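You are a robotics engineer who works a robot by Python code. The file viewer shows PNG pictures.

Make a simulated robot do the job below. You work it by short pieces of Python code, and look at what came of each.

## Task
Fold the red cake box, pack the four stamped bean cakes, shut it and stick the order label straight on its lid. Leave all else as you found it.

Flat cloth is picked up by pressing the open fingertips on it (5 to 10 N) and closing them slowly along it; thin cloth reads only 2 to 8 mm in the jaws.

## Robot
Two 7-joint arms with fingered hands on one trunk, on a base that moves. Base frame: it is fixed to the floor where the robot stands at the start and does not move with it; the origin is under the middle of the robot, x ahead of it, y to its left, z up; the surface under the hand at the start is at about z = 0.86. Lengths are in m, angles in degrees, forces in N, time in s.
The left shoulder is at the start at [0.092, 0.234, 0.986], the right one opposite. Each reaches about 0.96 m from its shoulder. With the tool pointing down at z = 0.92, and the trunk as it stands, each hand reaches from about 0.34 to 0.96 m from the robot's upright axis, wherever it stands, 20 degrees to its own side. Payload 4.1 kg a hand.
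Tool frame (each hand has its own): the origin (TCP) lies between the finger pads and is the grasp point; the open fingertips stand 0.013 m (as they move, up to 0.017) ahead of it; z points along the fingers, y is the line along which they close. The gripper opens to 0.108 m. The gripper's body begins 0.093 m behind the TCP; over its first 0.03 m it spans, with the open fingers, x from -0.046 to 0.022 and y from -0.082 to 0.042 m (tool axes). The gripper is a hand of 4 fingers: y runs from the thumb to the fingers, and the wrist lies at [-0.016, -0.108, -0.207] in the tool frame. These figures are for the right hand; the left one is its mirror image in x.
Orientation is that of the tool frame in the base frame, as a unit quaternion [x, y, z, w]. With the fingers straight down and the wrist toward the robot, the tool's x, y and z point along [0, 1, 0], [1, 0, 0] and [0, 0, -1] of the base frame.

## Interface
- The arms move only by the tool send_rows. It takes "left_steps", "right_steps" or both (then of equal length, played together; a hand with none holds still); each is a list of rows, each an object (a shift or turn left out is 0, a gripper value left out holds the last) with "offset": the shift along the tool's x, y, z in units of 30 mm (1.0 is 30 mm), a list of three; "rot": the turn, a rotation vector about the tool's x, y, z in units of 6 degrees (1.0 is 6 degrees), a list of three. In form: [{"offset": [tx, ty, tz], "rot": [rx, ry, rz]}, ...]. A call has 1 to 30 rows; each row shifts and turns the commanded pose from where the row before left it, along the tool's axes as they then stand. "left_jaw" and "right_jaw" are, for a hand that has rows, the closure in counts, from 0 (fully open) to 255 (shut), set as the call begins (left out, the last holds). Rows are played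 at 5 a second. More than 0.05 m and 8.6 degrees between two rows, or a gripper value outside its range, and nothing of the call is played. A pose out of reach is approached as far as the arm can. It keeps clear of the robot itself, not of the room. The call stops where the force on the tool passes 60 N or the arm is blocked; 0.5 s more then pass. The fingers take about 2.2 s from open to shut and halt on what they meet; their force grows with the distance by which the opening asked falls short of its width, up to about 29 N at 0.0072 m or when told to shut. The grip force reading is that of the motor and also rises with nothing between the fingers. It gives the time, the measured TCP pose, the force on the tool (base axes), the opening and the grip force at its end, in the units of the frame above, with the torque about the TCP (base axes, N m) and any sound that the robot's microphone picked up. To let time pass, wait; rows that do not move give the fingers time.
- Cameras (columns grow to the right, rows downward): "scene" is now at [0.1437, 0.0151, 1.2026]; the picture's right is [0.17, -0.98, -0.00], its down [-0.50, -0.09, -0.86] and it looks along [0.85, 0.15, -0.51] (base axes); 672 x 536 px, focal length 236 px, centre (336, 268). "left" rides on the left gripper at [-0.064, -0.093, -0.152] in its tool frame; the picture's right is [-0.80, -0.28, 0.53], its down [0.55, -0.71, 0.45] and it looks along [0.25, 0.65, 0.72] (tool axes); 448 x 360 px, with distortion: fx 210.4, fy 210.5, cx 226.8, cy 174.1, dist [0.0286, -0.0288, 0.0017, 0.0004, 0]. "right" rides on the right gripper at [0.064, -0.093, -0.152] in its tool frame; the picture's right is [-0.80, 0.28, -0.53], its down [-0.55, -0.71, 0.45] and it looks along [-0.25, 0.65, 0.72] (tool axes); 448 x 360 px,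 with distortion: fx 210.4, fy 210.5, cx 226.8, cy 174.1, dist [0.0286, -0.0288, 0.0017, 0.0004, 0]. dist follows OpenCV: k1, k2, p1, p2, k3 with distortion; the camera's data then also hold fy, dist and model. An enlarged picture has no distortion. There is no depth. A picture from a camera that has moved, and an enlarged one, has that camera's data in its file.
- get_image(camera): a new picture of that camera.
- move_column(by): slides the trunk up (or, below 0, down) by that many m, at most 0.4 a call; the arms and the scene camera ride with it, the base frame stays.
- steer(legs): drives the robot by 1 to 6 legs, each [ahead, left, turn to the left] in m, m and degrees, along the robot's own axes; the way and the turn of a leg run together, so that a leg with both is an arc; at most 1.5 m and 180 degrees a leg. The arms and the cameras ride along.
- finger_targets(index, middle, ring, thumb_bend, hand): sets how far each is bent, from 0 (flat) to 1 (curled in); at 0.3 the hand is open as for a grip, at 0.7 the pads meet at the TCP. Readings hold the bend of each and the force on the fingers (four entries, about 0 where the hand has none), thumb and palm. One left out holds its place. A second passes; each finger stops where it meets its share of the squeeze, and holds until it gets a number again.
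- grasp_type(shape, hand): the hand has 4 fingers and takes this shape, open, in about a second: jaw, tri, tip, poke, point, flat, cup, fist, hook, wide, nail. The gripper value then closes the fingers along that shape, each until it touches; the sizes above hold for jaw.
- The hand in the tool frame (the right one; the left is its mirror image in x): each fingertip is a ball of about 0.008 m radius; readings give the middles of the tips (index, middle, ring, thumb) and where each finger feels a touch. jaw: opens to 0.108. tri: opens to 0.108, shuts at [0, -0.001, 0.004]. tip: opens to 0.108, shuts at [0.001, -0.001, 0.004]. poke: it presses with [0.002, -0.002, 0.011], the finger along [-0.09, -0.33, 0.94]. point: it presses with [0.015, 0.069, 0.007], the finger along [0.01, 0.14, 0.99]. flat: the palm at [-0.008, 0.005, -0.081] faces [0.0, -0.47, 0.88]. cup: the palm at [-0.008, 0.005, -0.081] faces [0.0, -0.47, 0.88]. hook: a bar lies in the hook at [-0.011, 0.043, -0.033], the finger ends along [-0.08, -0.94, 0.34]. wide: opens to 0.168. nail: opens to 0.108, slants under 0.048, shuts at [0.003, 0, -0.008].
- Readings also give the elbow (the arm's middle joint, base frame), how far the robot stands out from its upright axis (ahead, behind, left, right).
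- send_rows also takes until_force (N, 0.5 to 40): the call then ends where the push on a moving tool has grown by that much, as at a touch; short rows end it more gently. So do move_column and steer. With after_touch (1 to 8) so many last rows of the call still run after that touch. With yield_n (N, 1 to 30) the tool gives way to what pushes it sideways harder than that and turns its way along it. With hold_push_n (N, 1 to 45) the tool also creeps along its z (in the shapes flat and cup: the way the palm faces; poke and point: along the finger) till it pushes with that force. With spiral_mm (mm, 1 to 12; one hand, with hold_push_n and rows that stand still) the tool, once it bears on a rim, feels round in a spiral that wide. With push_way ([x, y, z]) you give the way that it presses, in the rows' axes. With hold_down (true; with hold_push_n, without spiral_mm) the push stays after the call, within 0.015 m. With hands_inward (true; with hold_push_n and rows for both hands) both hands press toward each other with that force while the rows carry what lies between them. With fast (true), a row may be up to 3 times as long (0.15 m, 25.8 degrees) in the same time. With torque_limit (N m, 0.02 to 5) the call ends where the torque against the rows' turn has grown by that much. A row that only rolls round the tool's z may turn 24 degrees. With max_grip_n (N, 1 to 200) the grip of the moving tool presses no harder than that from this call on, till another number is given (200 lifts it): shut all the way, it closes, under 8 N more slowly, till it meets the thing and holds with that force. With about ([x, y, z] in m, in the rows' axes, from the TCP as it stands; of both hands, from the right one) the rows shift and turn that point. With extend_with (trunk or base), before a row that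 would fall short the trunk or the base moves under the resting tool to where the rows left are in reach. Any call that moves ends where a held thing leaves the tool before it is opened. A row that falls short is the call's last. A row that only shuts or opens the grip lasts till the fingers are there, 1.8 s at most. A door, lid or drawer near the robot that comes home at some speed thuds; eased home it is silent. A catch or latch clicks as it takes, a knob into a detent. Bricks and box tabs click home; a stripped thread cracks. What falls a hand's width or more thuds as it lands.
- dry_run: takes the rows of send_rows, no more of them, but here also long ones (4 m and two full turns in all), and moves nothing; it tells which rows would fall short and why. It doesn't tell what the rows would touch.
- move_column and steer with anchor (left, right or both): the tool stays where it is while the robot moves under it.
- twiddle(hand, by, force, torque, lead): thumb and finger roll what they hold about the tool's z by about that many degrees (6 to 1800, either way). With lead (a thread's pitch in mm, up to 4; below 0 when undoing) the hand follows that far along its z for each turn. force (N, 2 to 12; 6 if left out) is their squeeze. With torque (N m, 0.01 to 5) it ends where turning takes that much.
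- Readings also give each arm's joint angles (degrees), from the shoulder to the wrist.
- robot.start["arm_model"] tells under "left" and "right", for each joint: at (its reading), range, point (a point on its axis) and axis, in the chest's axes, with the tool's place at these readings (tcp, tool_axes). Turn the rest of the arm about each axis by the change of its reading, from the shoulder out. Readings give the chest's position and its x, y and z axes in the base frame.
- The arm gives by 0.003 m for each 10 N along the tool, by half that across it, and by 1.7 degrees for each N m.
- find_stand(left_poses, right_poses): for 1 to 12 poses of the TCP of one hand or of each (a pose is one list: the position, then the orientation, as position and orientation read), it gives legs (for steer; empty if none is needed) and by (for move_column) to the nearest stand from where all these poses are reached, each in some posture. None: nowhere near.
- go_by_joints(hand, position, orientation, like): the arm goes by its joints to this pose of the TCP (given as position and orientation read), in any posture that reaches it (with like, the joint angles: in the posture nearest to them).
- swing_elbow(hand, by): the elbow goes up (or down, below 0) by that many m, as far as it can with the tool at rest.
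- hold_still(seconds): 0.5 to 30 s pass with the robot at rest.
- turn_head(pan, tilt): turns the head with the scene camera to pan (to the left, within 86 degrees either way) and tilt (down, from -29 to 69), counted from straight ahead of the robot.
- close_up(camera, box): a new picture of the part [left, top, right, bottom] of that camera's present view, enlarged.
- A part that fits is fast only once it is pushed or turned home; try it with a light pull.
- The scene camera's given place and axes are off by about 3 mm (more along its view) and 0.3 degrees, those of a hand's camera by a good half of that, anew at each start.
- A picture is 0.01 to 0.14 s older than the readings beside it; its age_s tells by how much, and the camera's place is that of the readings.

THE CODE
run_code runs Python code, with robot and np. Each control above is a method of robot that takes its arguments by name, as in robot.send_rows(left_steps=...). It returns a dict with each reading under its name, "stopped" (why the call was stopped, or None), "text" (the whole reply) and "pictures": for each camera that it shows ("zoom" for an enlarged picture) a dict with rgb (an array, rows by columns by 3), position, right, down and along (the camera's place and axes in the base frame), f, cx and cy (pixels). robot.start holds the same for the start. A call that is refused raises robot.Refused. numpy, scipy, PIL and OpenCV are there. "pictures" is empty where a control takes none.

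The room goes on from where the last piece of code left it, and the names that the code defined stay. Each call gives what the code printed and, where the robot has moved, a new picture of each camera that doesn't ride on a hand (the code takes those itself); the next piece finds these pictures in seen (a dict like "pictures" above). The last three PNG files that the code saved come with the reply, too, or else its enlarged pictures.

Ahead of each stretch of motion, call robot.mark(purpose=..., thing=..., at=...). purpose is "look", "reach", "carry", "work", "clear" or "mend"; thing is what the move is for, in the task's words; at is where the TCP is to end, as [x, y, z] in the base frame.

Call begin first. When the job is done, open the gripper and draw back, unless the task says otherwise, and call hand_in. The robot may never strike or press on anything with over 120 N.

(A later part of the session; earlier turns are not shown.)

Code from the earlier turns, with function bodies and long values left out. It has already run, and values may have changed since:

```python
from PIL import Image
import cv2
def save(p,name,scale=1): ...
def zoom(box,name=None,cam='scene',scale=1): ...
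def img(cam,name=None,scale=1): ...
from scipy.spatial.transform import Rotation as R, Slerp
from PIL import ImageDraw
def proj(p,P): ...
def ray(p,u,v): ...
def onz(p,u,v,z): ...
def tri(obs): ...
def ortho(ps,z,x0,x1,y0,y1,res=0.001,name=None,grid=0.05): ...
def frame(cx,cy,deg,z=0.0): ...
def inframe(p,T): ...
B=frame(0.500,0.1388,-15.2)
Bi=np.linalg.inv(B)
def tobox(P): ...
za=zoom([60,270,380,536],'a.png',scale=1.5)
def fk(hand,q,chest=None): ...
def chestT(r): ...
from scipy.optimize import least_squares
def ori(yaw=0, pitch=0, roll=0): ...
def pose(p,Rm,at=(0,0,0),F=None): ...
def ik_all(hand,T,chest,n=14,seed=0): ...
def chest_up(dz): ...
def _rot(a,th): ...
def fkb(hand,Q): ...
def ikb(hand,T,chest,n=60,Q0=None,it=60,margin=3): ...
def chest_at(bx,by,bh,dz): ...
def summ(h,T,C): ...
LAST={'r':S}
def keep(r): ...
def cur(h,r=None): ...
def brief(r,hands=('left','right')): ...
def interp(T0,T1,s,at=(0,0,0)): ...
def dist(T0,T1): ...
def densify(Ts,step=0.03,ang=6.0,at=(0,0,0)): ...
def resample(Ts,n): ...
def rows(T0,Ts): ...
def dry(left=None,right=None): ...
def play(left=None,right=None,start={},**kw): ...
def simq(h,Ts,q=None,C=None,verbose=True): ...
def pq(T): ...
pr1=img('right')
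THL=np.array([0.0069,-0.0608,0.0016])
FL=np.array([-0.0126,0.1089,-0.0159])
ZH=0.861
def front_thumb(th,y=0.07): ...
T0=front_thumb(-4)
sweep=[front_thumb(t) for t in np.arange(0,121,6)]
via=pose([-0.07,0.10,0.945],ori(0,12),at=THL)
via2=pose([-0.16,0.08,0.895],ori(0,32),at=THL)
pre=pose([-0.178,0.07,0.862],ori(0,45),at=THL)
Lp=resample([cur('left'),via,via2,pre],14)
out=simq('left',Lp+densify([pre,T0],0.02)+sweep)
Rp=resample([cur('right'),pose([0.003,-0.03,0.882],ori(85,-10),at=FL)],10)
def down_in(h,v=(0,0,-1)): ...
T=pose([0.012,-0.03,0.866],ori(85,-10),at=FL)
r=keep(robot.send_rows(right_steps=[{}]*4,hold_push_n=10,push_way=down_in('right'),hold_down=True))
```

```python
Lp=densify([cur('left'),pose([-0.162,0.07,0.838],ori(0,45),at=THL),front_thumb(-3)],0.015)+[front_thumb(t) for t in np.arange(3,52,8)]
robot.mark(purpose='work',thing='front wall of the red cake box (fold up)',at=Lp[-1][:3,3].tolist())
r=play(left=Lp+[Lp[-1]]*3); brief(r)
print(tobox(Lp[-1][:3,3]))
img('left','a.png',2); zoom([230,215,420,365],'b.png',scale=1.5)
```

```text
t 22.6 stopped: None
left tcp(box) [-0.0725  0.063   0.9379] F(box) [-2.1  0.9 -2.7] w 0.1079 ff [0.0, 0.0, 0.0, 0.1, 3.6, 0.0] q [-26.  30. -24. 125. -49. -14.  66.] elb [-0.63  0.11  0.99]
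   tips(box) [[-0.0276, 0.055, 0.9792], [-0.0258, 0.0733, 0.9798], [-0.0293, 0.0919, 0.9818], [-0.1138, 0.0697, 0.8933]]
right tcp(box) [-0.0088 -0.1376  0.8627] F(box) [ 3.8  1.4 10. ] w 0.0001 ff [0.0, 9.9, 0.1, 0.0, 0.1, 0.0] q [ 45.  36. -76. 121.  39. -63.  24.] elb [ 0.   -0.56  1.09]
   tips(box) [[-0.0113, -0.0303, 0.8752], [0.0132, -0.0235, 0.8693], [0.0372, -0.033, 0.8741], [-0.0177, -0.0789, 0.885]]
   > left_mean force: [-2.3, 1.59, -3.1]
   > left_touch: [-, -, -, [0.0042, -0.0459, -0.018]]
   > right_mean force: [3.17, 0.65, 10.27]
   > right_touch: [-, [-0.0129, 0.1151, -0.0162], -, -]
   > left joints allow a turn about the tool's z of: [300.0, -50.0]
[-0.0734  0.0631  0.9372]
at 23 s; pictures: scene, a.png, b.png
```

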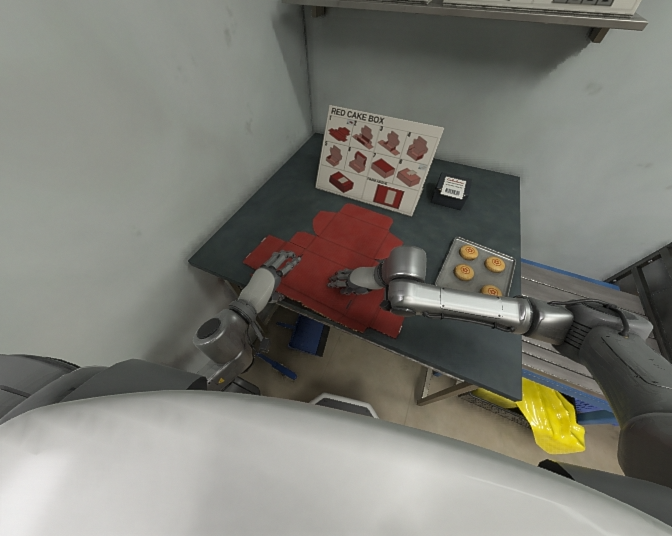

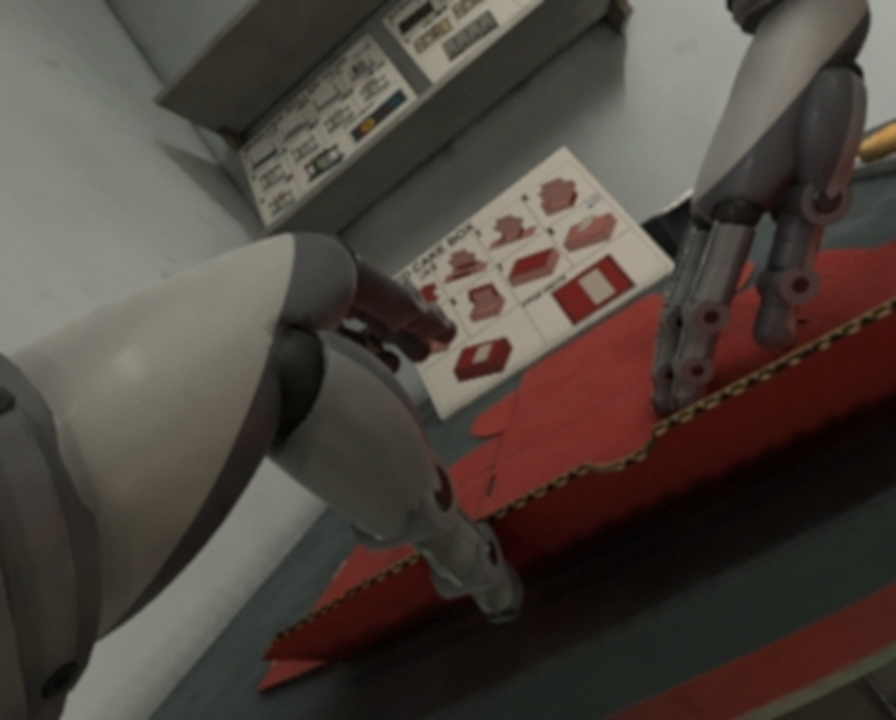

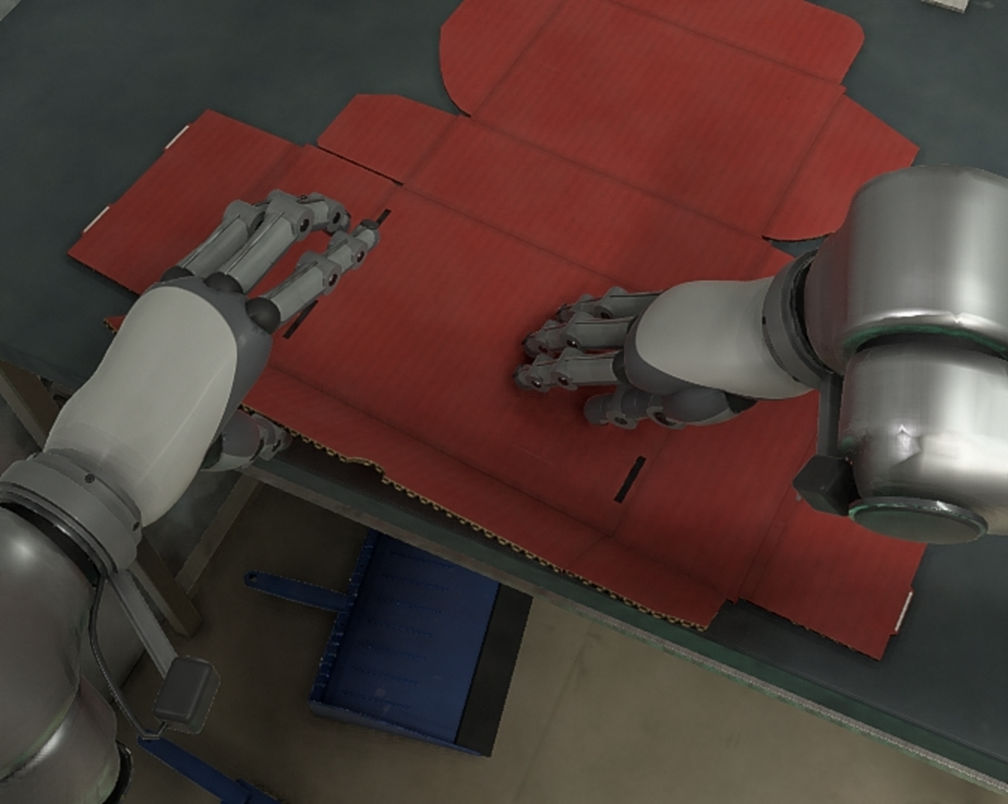

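```python
from scipy import ndimage
from matplotlib.path import Path as MPath
```

```text
Traceback (most recent call last):
  File "code19", line 3, in <module>
    from matplotlib.path import Path as MPath
ModuleNotFoundError: No module named 'matplotlib'
at 23 s; pictures: none, as the robot has not moved
```

```python
from scipy import ndimage
TH=0.003; ZM=0.8605   # board thickness, mid-plane height (scene camera)
def Hm(p,axis,deg):
    T=np.eye(4); T[:3,:3]=R.from_rotvec(np.array(axis,float)*np.radians(deg)).as_matrix(); p=np.array(p,float); T[:3,3]=p-T[:3,:3]@p; return T
def mir(P,s): return [(x,y*s) for x,y in P]
notch=[(-0.150+0.011*np.sin(a),0.011*np.cos(a)) for a in np.linspace(0,np.pi,7)]
PAN={'floor':(None,None,None,[(-.077,.118),(.077,.118),(.077,-.118),(-.077,-.118)]),
'F':('floor',(-.077,0,0),(0,1,0),[(-.077,.1155),(-.150,.1155)]+notch+[(-.150,-.1155),(-.077,-.1155)]),
'K':('floor',(.077,0,0),(0,-1,0),[(.077,.1155),(.150,.1155),(.150,-.1155),(.077,-.1155)]),
'lid':('K',(.150,0,0),(0,-1,0),[(.150,.1075),(.301,.1075),(.301,-.1075),(.150,-.1075)]),
'tuck':('lid',(.301,0,0),(0,-1,0),[(.301,.103),(.349,.103),(.359,.100),(.366,.093),(.369,.083),(.369,-.083),(.366,-.093),(.359,-.1),(.349,-.103),(.301,-.103)])}
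for s,n in((1,'L'),(-1,'R')):
    PAN['eF'+n]=('F',(0,.1155*s,0),(s,0,0),mir([(-.080,.1155),(-.080,.184),(-.084,.188),(-.132,.188),(-.145,.163),(-.148,.1155)],s))
    PAN['eK'+n]=('K',(0,.1155*s,0),(s,0,0),mir([(.080,.1155),(.080,.184),(.084,.188),(.133,.188),(.146,.163),(.1485,.1155)],s))
    PAN['d'+n]=('lid',(0,.1075*s,0),(s,0,0),mir([(.153,.1075),(.154,.116),(.160,.127),(.170,.14),(.19,.156),(.217,.1715),(.272,.1715),(.295,.1075)],s))
    PAN['o'+n]=('floor',(0,.118*s,0),(s,0,0),mir([(-.078,.118),(-.078,.192),(.079,.192),(.079,.118)],s))
    PAN['s'+n]=('o'+n,(0,.192*s,0),(s,0,0),mir([(-.0745,.192),(-.0745,.1985),(.0745,.1985),(.0745,.192)],s))
    PAN['i'+n]=('s'+n,(0,.1985*s,0),(s,0,0),mir([(-.0745,.1985),(-.0715,.270),(-.055,.27),(-.054,.273),(-.027,.273),(-.026,.27),(.026,.27),(.027,.273),(.054,.273),(.055,.27),(.072,.270),(.0745,.1985)],s))
SLOT=[[(a*.025,s*.1097),(a*.057,s*.1097),(a*.057,s*.114),(a*.025,s*.114)] for a in(1,-1) for s in(1,-1)]
ST=dict(x=0.5,y=0.1388,h=-15.2,z=ZM,rx=0.,ry=0.,**{k:0. for k in PAN if k!='floor'})
def panelT(st):
    T=frame(st['x'],st['y'],st['h'],st['z']); T[:3,:3]=T[:3,:3]@R.from_euler('xy',[st['rx'],st['ry']],degrees=True).as_matrix()
    out={'floor':T}
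    for k,(par,p,a,_) in PAN.items():
        if par: out[k]=out[par]@Hm(p,a,st[k])
    return out
def xf(T,P): return np.asarray(P,float)@T[:3,:3].T+T[:3,3]
def outline(st,cam,step=0.003,only=None):
    Ts=panelT(st); pts=[];ids=[]
    for k,(par,hp,ha,poly) in PAN.items():
        if only and k not in only: continue
        sd=np.sign((cam-Ts[k][:3,3])@Ts[k][:3,2])
        polys=SLOT if k=='floor' else [poly]
        for pl in polys:
            P=np.array(pl); 
            for a,b in zip(P,np.roll(P,-1,0)):
                if k!='floor':
                    hin=[(hp,ha)]+[(v[1],v[2]) for v in PAN.values() if v[0]==k]
                    if any((abs(a[0]-p[0])<1e-4 and abs(b[0]-p[0])<1e-4) if ax[1] else (abs(a[1]-p[1])<1e-4 and abs(b[1]-p[1])<1e-4) for p,ax in hin): continue
                n=max(1,int(np.linalg.norm(b-a)/step))
                for s in (np.arange(n)+.5)/n: pts.append([*(a+(b-a)*s),sd*TH/2]); ids.append(k)
    return np.array(pts),np.array(ids)
def world(st,pts,ids):
    Ts=panelT(st); W=np.zeros_like(pts)
    for k in set(ids): W[ids==k]=xf(Ts[k],pts[ids==k])
    return W
def visible(st,W,ids,cam):
    Ts=panelT(st); vis=np.ones(len(W),bool)
    for k,v in PAN.items():
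        Ti=np.linalg.inv(Ts[k]); c=xf(Ti,cam); P=xf(Ti,W); s=c[2]/(c[2]-P[:,2]+1e-12); X=c+(P-c)*s[:,None]
        cont=(np.array(v[3])*1000).astype(np.float32)
        for i in np.where((s>0)&(s<0.99)&(ids!=k))[0]:
            if cv2.pointPolygonTest(cont,(float(X[i,0]*1000),float(X[i,1]*1000)),False)>0: vis[i]=False
    return vis
def overlay(p,st,name,scale=1.5,extra=None):
    cam=np.array(p['position']); pts,ids=outline(st,cam); W=world(st,pts,ids); v=visible(st,W,ids,cam)&((W-cam)@p['along']>0.02)
    im=Image.fromarray(p['rgb']); im=im.resize((int(im.width*scale),int(im.height*scale)),Image.LANCZOS); d=ImageDraw.Draw(im)
    for u in proj(p,W[v])*scale: d.ellipse([u[0]-.8,u[1]-.8,u[0]+.8,u[1]+.8],fill=(0,255,255))
    if extra is not None:
        for u in proj(p,extra)*scale: d.ellipse([u[0]-2,u[1]-2,u[0]+2,u[1]+2],fill=(255,255,0))
    im.save(name)
def edge_dt(p):
    a=cv2.GaussianBlur(p['rgb'],(0,0),0.8).astype(float)
    red=(a[...,0]-a[...,1])/(a[...,0]+a[...,1]+8)
    e=cv2.Canny(np.clip(red*500,0,255).astype(np.uint8),100,220)>0
    e2=(cv2.Canny(np.clip(a[...,0]*1.6,0,255).astype(np.uint8),40,90)>0)&(ndimage.maximum_filter(red,5)>0.3)
    return ndimage.distance_transform_edt(~(e|e2))
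def fit(ps,st,keys,only=None,scales=(6,3,1.5),search=None):
    if isinstance(ps,dict): ps=[ps]
    st=dict(st); dts=[edge_dt(p) for p in ps]
    sc=np.array([0.001 if k in'xyz' else 0.5 for k in keys])
    def prep(st):
        D=[]
        for p in ps:
            cam=np.array(p['position']); pts,ids=outline(st,cam,only=only); W=world(st,pts,ids); uv=proj(p,W); h,w=p['rgb'].shape[:2]
            v=visible(st,W,ids,cam)&(uv[:,0]>3)&(uv[:,0]<w-3)&(uv[:,1]>3)&(uv[:,1]<h-3)&((W-cam)@p['along']>0.02); D.append((pts[v],ids[v]))
        return D
    def resid(s,D):
        return np.concatenate([ndimage.map_coordinates(dt,(proj(p,world(s,*d))-0.5).T[::-1],order=1,mode='nearest') for p,dt,d in zip(ps,dts,D) if len(d[0])])
    for f in scales:
        D=prep(st); x0=np.array([st[k] for k in keys])
        fun=lambda x: resid({**st,**dict(zip(keys,x0+x*sc))},D)
        def jac(x):
            return np.stack([(fun(x+e*0.5)-fun(x-e*0.5)) for e in np.eye(len(x))],1)
        s=least_squares(fun,np.zeros(len(keys)),jac=jac,loss='arctan',f_scale=f,max_nfev=25)
        st.update({k:float(v) for k,v in zip(keys,x0+s.x*sc)})
    print('fit',{k:round(st[k],4 if k in 'xyz' else 1) for k in keys},'inl %.2f'%np.mean(s.fun<1.5))
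    return st
p=zoom([230,195,420,365])
ST=fit(p,{**ST,'F':50,'h':-16.5,'x':0.503},['x','y','h','F'])
overlay(p,ST,'a.png',2)
```

```text
fit {'x': 0.506, 'y': 0.1383, 'h': -16.7, 'F': 49.3} inl 0.66
at 23 s; pictures: a.png
```

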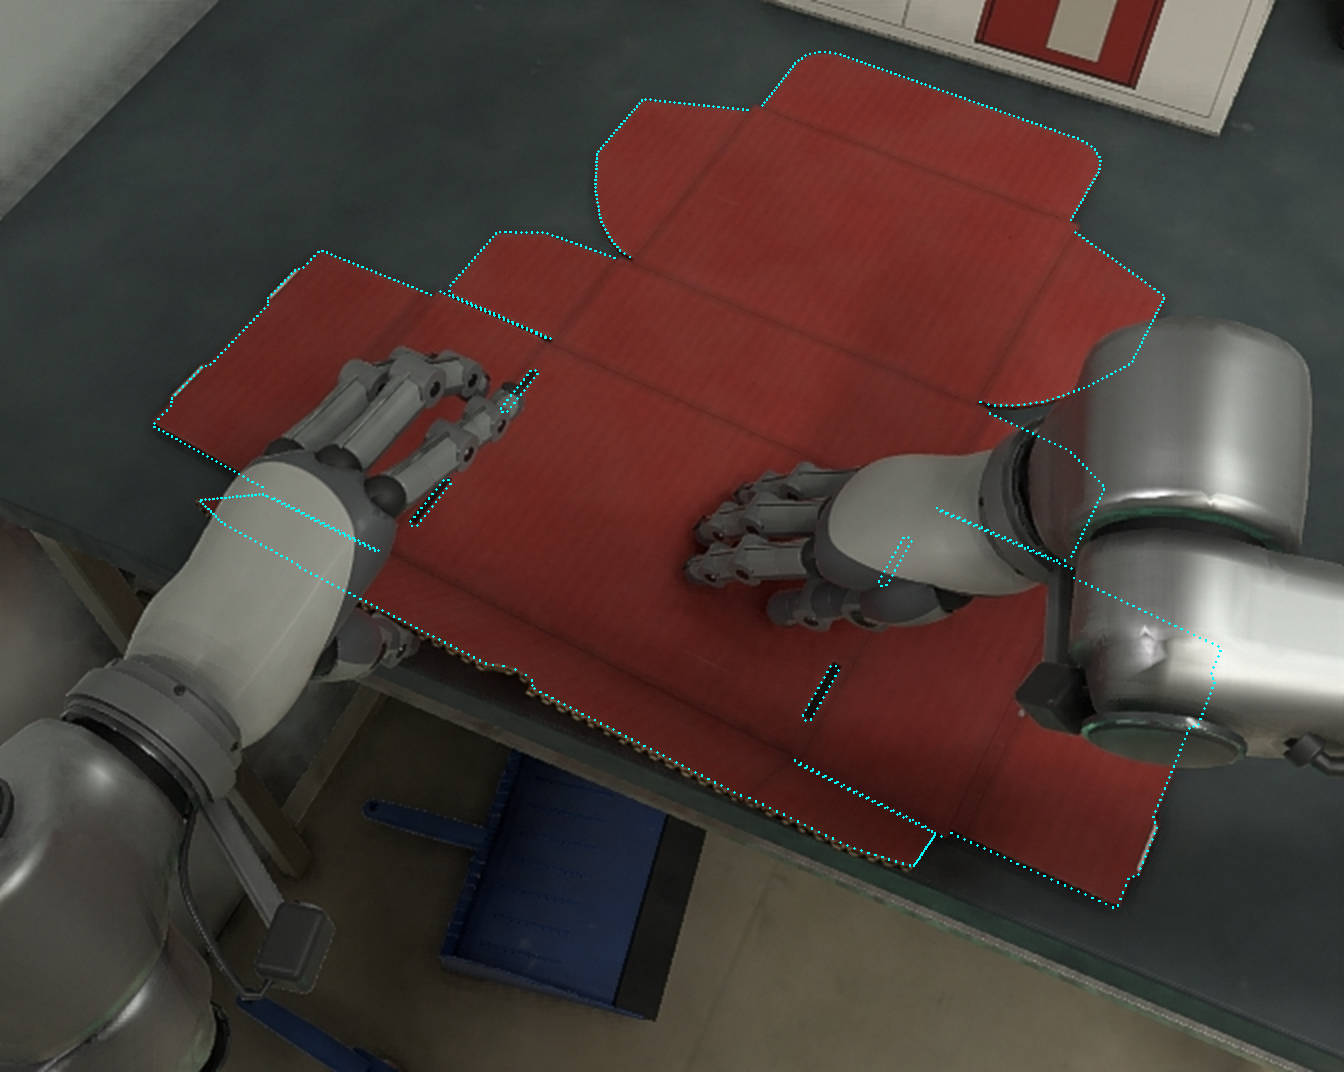

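```python
def setB(st):
    global B,Bi
    B=frame(st['x'],st['y'],st['h']); Bi=np.linalg.inv(B)
setB(ST)
robot.mark(purpose='work',thing='front wall of the red cake box (fold up)',at=front_thumb(30,0.0)[:3,3].tolist())
r=keep(robot.send_rows(right_steps=[{}]*4,hold_push_n=20,push_way=down_in('right'),hold_down=True)); brief(r,['right'])
Lp=[front_thumb(42,0.07),front_thumb(32,0.07),front_thumb(22,0.07)]
r=play(left=Lp+[Lp[-1]]*2); brief(r,['left'])
p=zoom([230,195,420,365])
ST=fit(p,{**ST,'F':25},['x','y','h','F'])
overlay(p,ST,'a.png',1.5); img('left','b.png',2)
```

```text
t 23.9 stopped: None
right tcp(box) [-0.0116 -0.1393  0.8586] F(box) [ 3.7 -2.6 16.2] w 0.0001 ff [0.0, 16.3, 0.1, 0.1, 0.0, 0.1] q [ 44.  36. -76. 121.  38. -62.  23.] elb [ 0.01 -0.57  1.08]
   tips(box) [[-0.0165, -0.0323, 0.873], [0.0073, -0.0239, 0.8672], [0.0321, -0.0339, 0.8721], [-0.0218, -0.0812, 0.8819]]
   > left_mean force: [-2.64, 1.32, -2.22]
   > left_touch: [-, -, -, [0.0043, -0.0501, -0.0159]]
   > right_mean force: [2.86, -2.01, 14.31]
   > right_touch: [-, [-0.0098, 0.1157, -0.0177], -, -]
   > right joints allow a turn about the tool's z of: [80.0, -210.0]
t 26.2 stopped: None
left tcp(box) [-0.0914  0.0645  0.907 ] F(box) [ 0.2 -1.   0.2] w 0.0992 ff [0.0, 0.0, 0.0, 0.1, 0.5, 0.1] q [-28.  26. -20. 120. -50.  -5.  65.] elb [-0.65  0.07  0.99]
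   tips(box) [[-0.0459, 0.0562, 0.9477], [-0.0441, 0.0745, 0.9482], [-0.0476, 0.0931, 0.9504], [-0.1308, 0.0709, 0.8653]]
   > left_mean force: [-0.51, -0.1, -0.4]
   > left_touch: [-, -, -, [0.0037, -0.0477, -0.0249]]
   > right_mean force: [2.05, -2.91, 19.15]
   > right_touch: [-, [-0.0112, 0.1152, -0.0172], -, -]
   > left joints allow a turn about the tool's z of: [290.0, -50.0]
fit {'x': 0.5056, 'y': 0.1381, 'h': -16.8, 'F': 25.9} inl 0.70
at 28 s; pictures: scene, a.png, b.png
```

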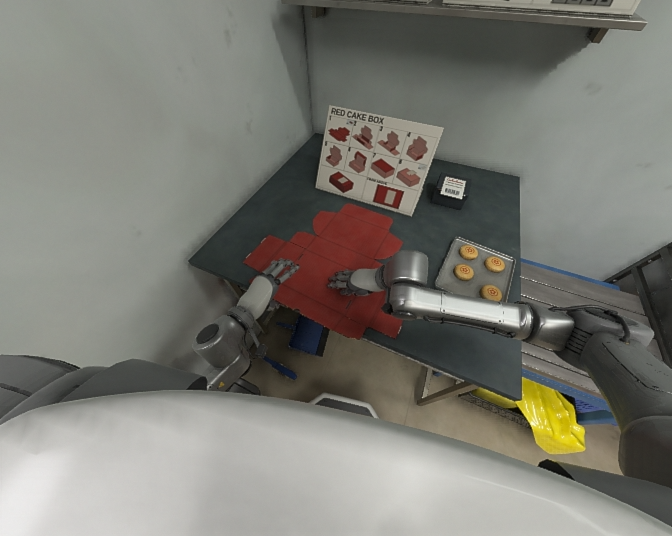

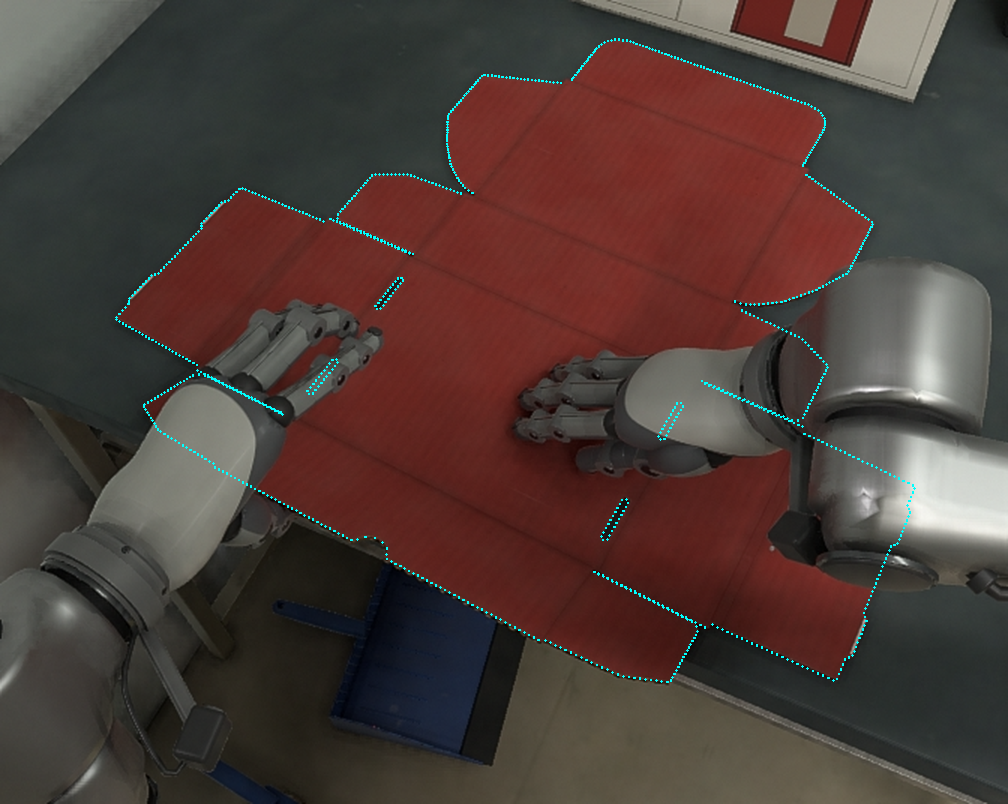

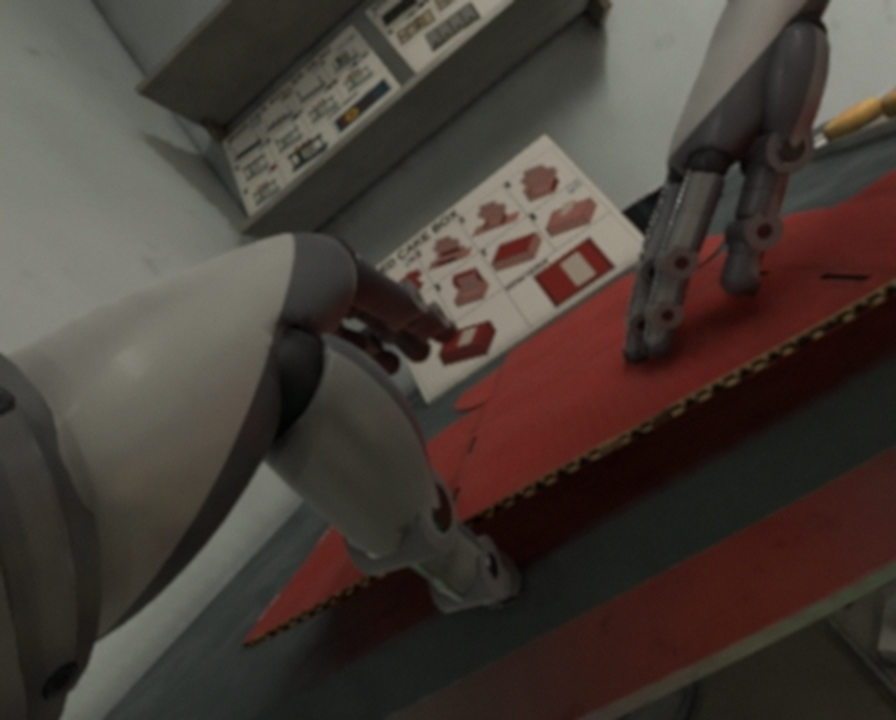

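```python
setB(ST)
# swing the right wrist a little away from the front wall, fingertip stays
Tr=cur('right'); tip=xf(Tr,np.array(LAST['r']['right_fingertips'][1]))
Tn=Hm(tip,(0,0,1),9)@Tr
r=play(right=densify([Tr,Tn],0.01,3),hold_push_n=20,push_way=down_in('right'),hold_down=True); brief(r,['right'])
Lp=[front_thumb(14,0.06),front_thumb(12,0.04),front_thumb(16,0.024)]+[front_thumb(t,0.024) for t in np.arange(24,121,8)]
robot.mark(purpose='work',thing='front wall of the red cake box (fold up)',at=Lp[-1][:3,3].tolist())
r=play(left=Lp+[Lp[-1]]*2); brief(r)
p=zoom([230,195,420,365])
ST=fit(p,{**ST,'F':115},['x','y','h','F'])
overlay(p,ST,'a.png',1.5); img('left','b.png',2); img('right','c.png',2)
```

```text
t 30.6 stopped: None
right tcp(box) [ 0.007  -0.1379  0.8559] F(box) [ 2.3  0.1 18.8] w 0.0001 ff [0.0, 19.2, 0.0, 0.1, 0.0, 0.0] q [ 48.  38. -76. 118.  47. -55.  11.] elb [ 0.02 -0.56  1.1 ]
   tips(box) [[-0.0144, -0.0333, 0.8726], [0.0076, -0.021, 0.8663], [0.0339, -0.0273, 0.8716], [-0.0121, -0.0826, 0.8804]]
   > left_touch: [-, -, -, [0.0042, -0.0483, -0.0264]]
   > right_touch: [-, [-0.011, 0.1148, -0.0178], -, -]
   > right joints allow a turn about the tool's z of: [110.0, -200.0]
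t 34.8 stopped: None
left tcp(box) [-0.003   0.0175  0.9155] F(box) [-5.5  0.3  0. ] w 0.1052 ff [0.0, 0.0, 0.0, 0.1, 3.8, 0.0] q [ 17.  43. -48. 132.  10. -77.  51.] elb [-0.38  0.23  1.02]
   tips(box) [[0.058, 0.0094, 0.9174], [0.0597, 0.0277, 0.9166], [0.0584, 0.0463, 0.9204], [-0.0624, 0.0241, 0.9083]]
right tcp(box) [ 0.0073 -0.1377  0.8557] F(box) [ 3.1 -1.7 20.3] w 0.0001 ff [0.0, 20.7, 0.0, 0.0, 0.0, 0.0] q [ 48.  38. -76. 118.  48. -55.  11.] elb [ 0.02 -0.57  1.1 ]
   tips(box) [[-0.0149, -0.0333, 0.8724], [0.0083, -0.0208, 0.8658], [0.0333, -0.0269, 0.8714], [-0.0122, -0.0825, 0.8802]]
   > left_mean force: [-4.65, 1.31, -0.73]
   > left_touch: [-, -, -, [0.0067, -0.0553, 0.0059]]
   > right_mean force: [2.31, -2.54, 20.3]
   > right_touch: [-, [-0.0117, 0.1154, -0.0171], -, -]
   > left joints allow a turn about the tool's z of: [300.0, -80.0]
fit {'x': 0.5055, 'y': 0.1382, 'h': -16.7, 'F': 116.7} inl 0.55
at 35 s; pictures: scene, a.png, b.png, c.png
```

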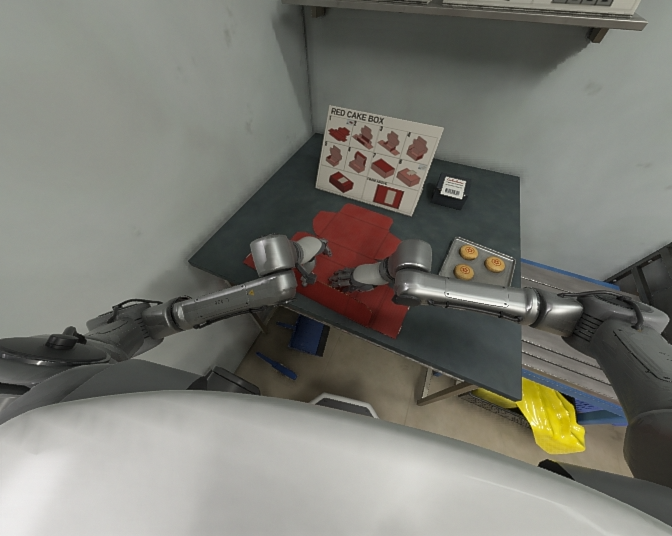

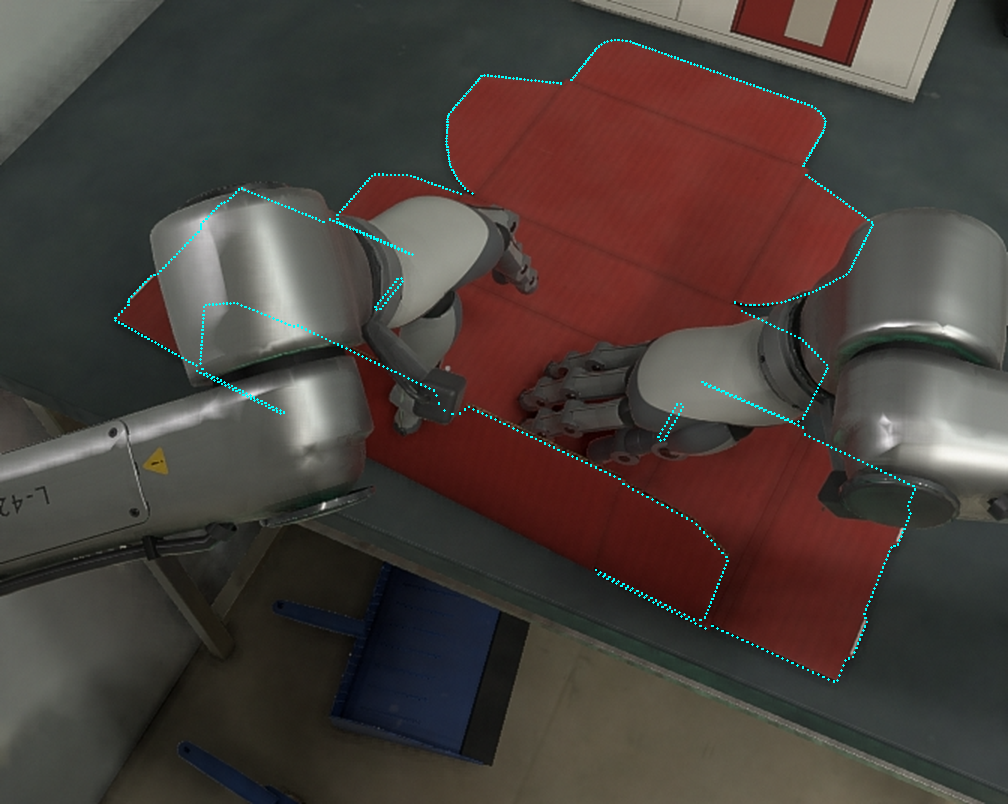

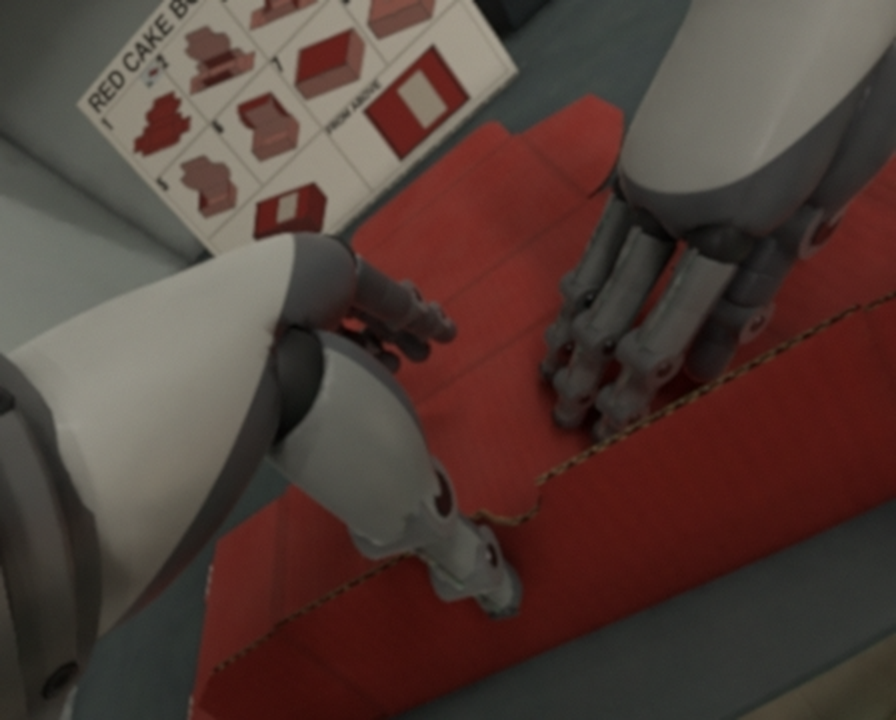

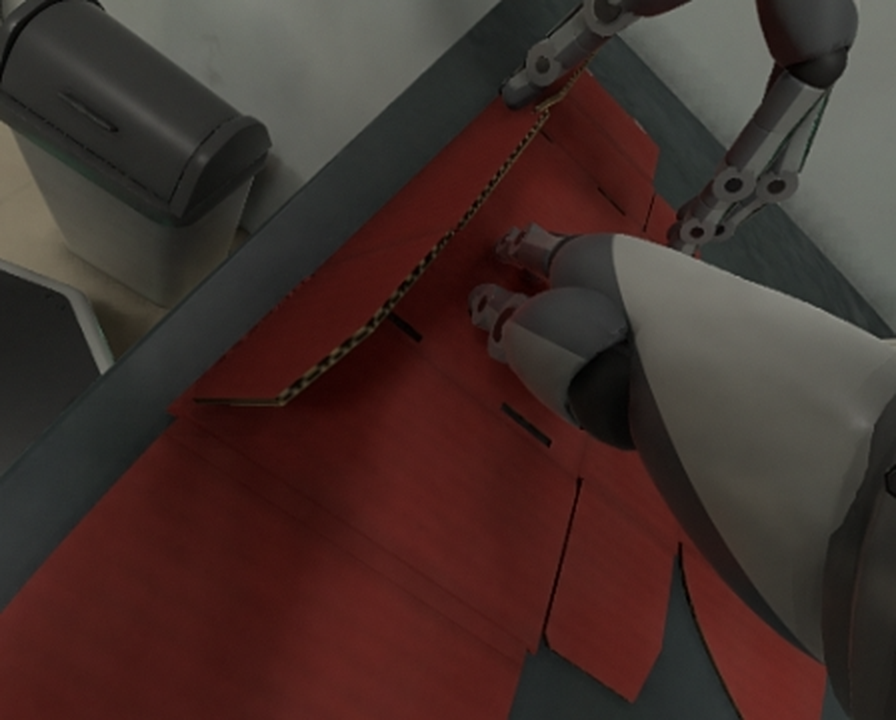

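```python
setB(ST)
Lp=densify([cur('left'),pose([-0.076,0.028,0.908],ori(0,4),at=THL),pose([-0.112,0.036,0.906],ori(0,3),at=THL)],0.012)
robot.mark(purpose='reach',thing='front wall of the red cake box (grip it)',at=Lp[-1][:3,3].tolist())
r=play(left=Lp); brief(r,['left'])
def look(box=(230,195,420,365),keys=('x','y','h'),cams=(),only=None,**guess):
    global ST,PS
    PS=[zoom(box)]+[img(c) for c in cams]
    ST=fit(PS,{**ST,**guess},list(keys),only=only)
    for p,n,s in zip(PS,'abc',(1.7,2,2)): overlay(p,ST,n+'.png',s)
    setB(ST)
look(keys=['x','y','h','F'],cams=['right'],F=90)
def about_back(T,deg): return B@Hm((0.077,0,ZH),(0,1,0),deg)@Bi@T
G=pose([-0.077,0.036,0.905],ori(0,3))
simq('left',[G]+[about_back(G,a) for a in range(5,71,5)])
```

```text
t 36.4 stopped: None
left tcp(box) [-0.0503  0.029   0.9111] F(box) [-0.2 -0.2 -1.3] w 0.1014 ff [0.0, 0.1, 0.0, 0.1, 0.6, 0.1] q [ 12.  47. -48. 138.   9. -76.  52.] elb [-0.43  0.25  1.03]
   tips(box) [[0.0106, 0.0205, 0.9115], [0.0124, 0.0387, 0.9107], [0.0113, 0.0574, 0.9145], [-0.1069, 0.036, 0.9062]]
   > left_touch: [-, -, -, [0.0037, -0.0467, -0.023]]
   > right_touch: [-, [-0.0114, 0.1152, -0.0172], -, -]
   > left joints allow a turn about the tool's z of: [300.0, -80.0]
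fit {'x': 0.5059, 'y': 0.1384, 'h': -16.7, 'F': 69.7} inl 0.59
    [  8.  50. -48. 140.   7. -75.  52.] [-0.46  0.25  1.04]
    [ 19.  50. -46. 140.  25. -88.  53.] [-0.4   0.27  1.06]
    [ 28.  48. -44. 137.  41. -97.  54.] [-0.34  0.27  1.08]
    [  37.   45.  -42.  130.   56. -105.   54.] [-0.28  0.26  1.1 ]
    [  44.   42.  -42.  120.   67. -111.   53.] [-0.24  0.25  1.12]
    [  52.   39.  -45.  107.   76. -114.   52.] [-0.19  0.23  1.15]
    [  62.   37.  -53.   92.   86. -114.   48.] [-0.15  0.21  1.19]
    [  71.   32.  -64.   73.   95. -114.   40.] [-0.11  0.17  1.23]
    [  71.   32.  -64.   73.   95. -114.   40.] [-0.11  0.17  1.23]
at 37 s; pictures: scene, a.png, b.png
```

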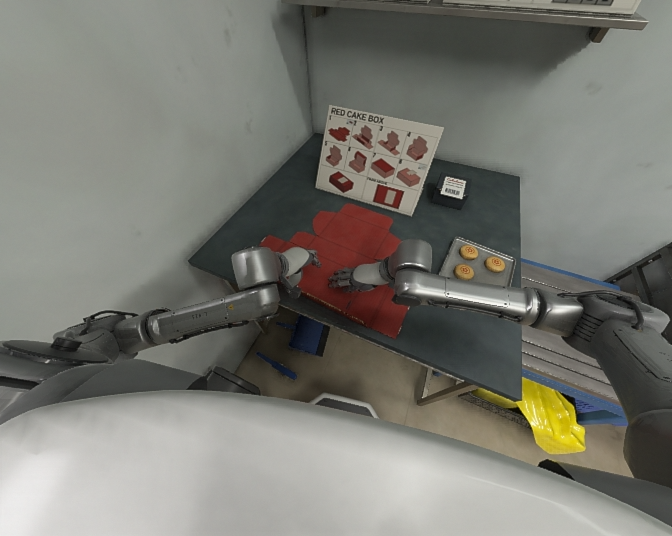

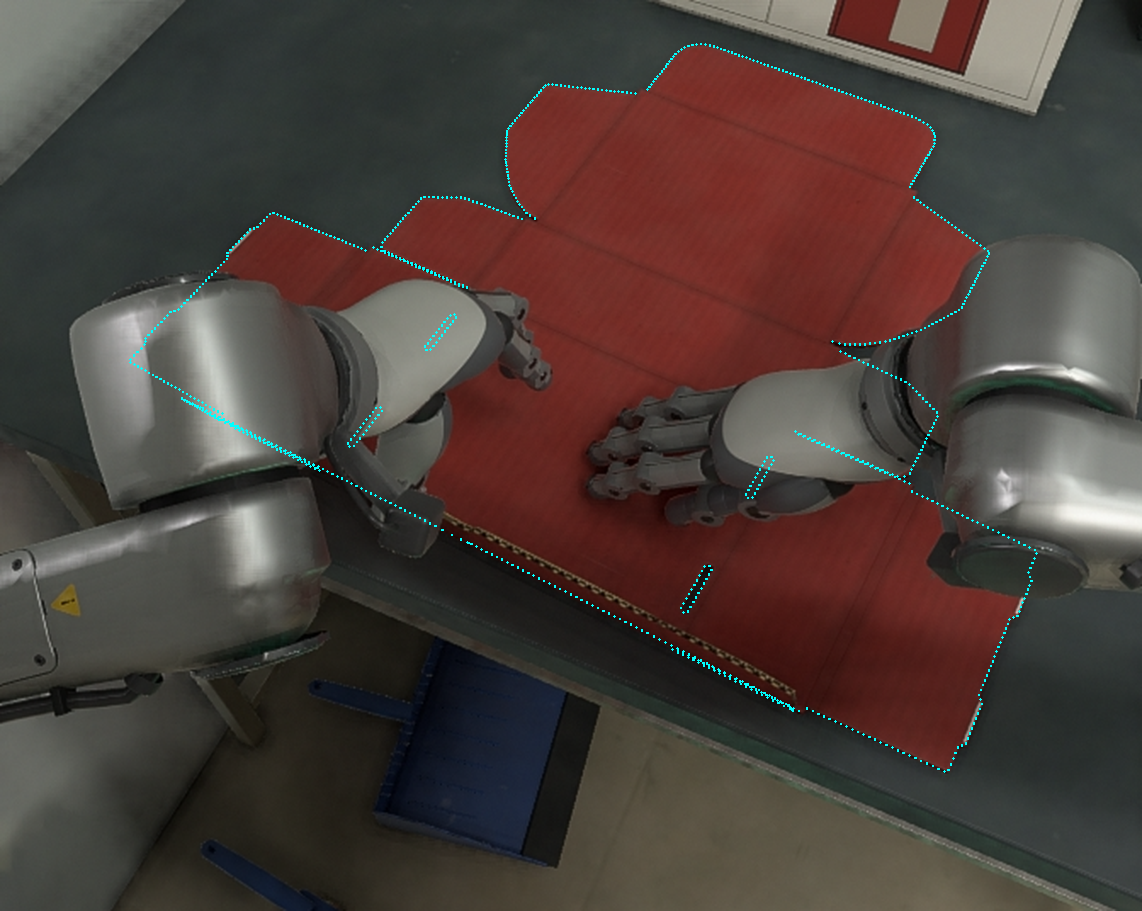

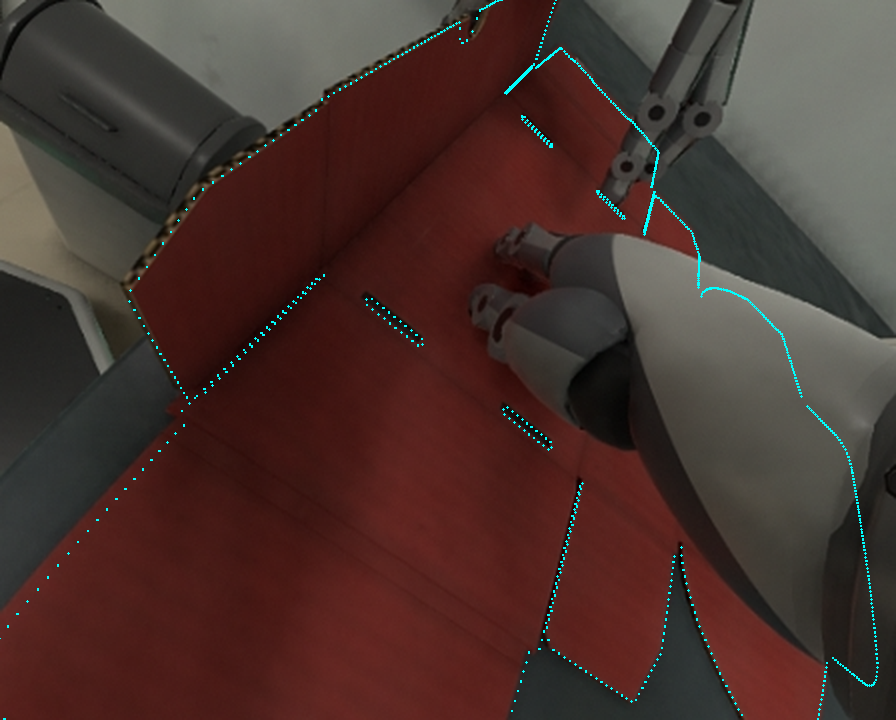

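```python
FLp=np.array([-0.0126,0.1089,-0.0159])
Rp=resample([cur('right'),pose([0.012,-0.025,0.885],ori(95,-10),at=FLp),pose([0.11,-0.057,0.887],ori(100,-12),at=FLp),pose([0.118,-0.06,0.872],ori(100,-12),at=FLp)],8)
robot.mark(purpose='work',thing='back wall of the red cake box (hold it down)',at=Rp[-1][:3,3].tolist())
r=play(right=Rp); brief(r,['right'])
r=keep(robot.send_rows(right_steps=[{}]*7,hold_push_n=20,push_way=down_in('right'),hold_down=True)); brief(r)
look(keys=['x','y','h','F'],cams=['right'],F=74)
```

```text
t 39.0 stopped: None
right tcp(box) [ 0.122  -0.1711  0.8755] F(box) [-2.7 -4.6  8.3] w 0.0001 ff [0.0, 7.7, 0.0, 0.0, 0.1, 0.1] q [ 59.  39. -74. 102.  73. -60. -12.] elb [ 0.06 -0.54  1.17]
   tips(box) [[0.0895, -0.0681, 0.8745], [0.1097, -0.0531, 0.8676], [0.1368, -0.0572, 0.8721], [0.0969, -0.1148, 0.8905]]
   > right_touch: [-, [-0.0114, 0.1176, -0.0178], -, -]
   > right joints allow a turn about the tool's z of: [110.0, -160.0]
t 41.0 stopped: None
left tcp(box) [-0.0505  0.029   0.9113] F(box) [-0.1  0.8  0.4] w 0.1079 ff [0.1, 0.1, 0.0, 0.0, 0.0, 0.0] q [ 12.  47. -48. 138.   9. -76.  52.] elb [-0.43  0.25  1.03]
   tips(box) [[0.0105, 0.0205, 0.9117], [0.0123, 0.0388, 0.9109], [0.0112, 0.0574, 0.9147], [-0.1109, 0.0365, 0.9054]]
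right tcp(box) [ 0.1236 -0.1681  0.8685] F(box) [-1.2 -1.7 18.4] w 0.0001 ff [0.0, 18.0, 0.0, 0.0, 0.0, 0.1] q [ 58.  39. -74. 102.  72. -58. -13.] elb [ 0.06 -0.55  1.16]
   tips(box) [[0.0915, -0.065, 0.8711], [0.1127, -0.0473, 0.8658], [0.1389, -0.0543, 0.8695], [0.0987, -0.1123, 0.8854]]
   > left_mean force: [-0.15, 0.03, 0.05]
   > right_mean force: [-2.28, -3.01, 14.84]
   > right_touch: [-, [-0.0122, 0.1196, -0.0214], -, -]
   > right joints allow a turn about the tool's z of: [110.0, -160.0]
fit {'x': 0.5341, 'y': 0.1125, 'h': -16.0, 'F': 58.3} inl 0.68
at 41 s; pictures: scene, a.png, b.png
```

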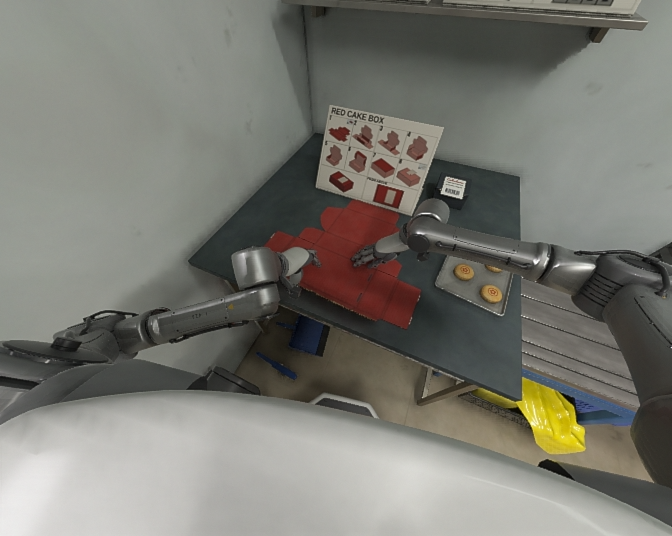

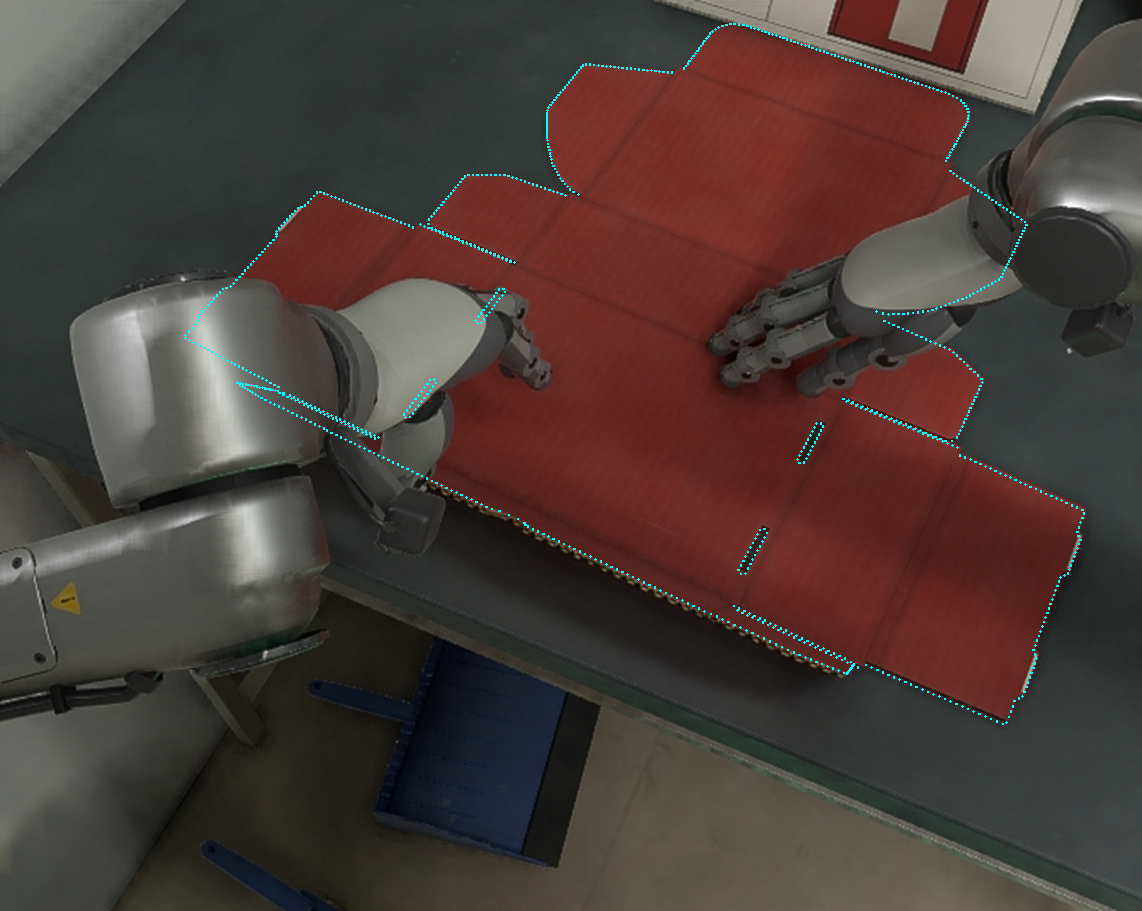

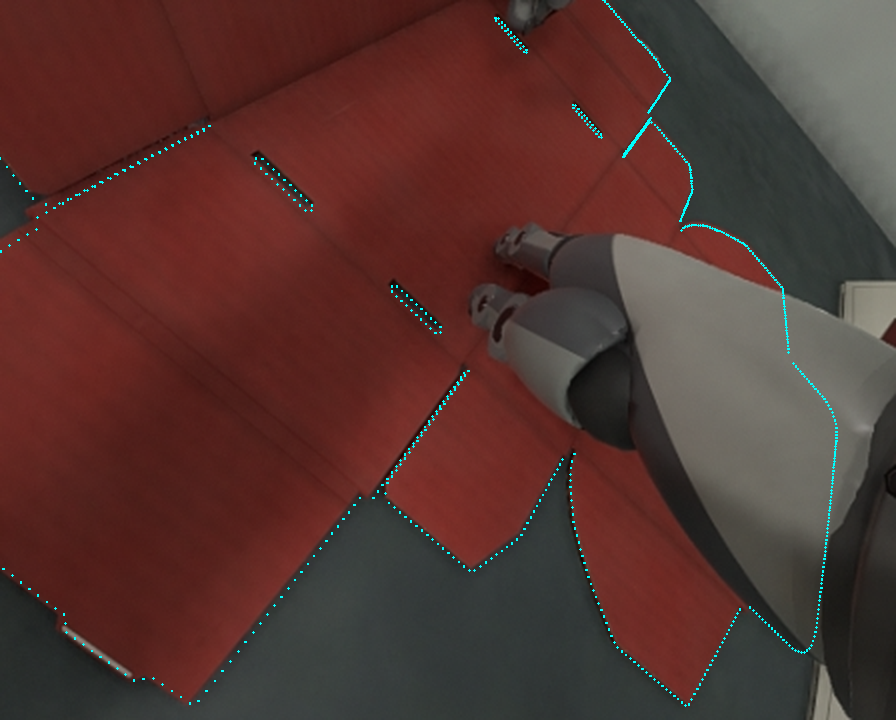

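```python
hs=zoom([340,205,440,285],'a.png',scale=2)
hl=zoom([200,0,448,200],'b.png',cam='left',scale=3)
img('left','c.png',2)
```

```text
at 41 s; pictures: a.png, b.png, c.png
```

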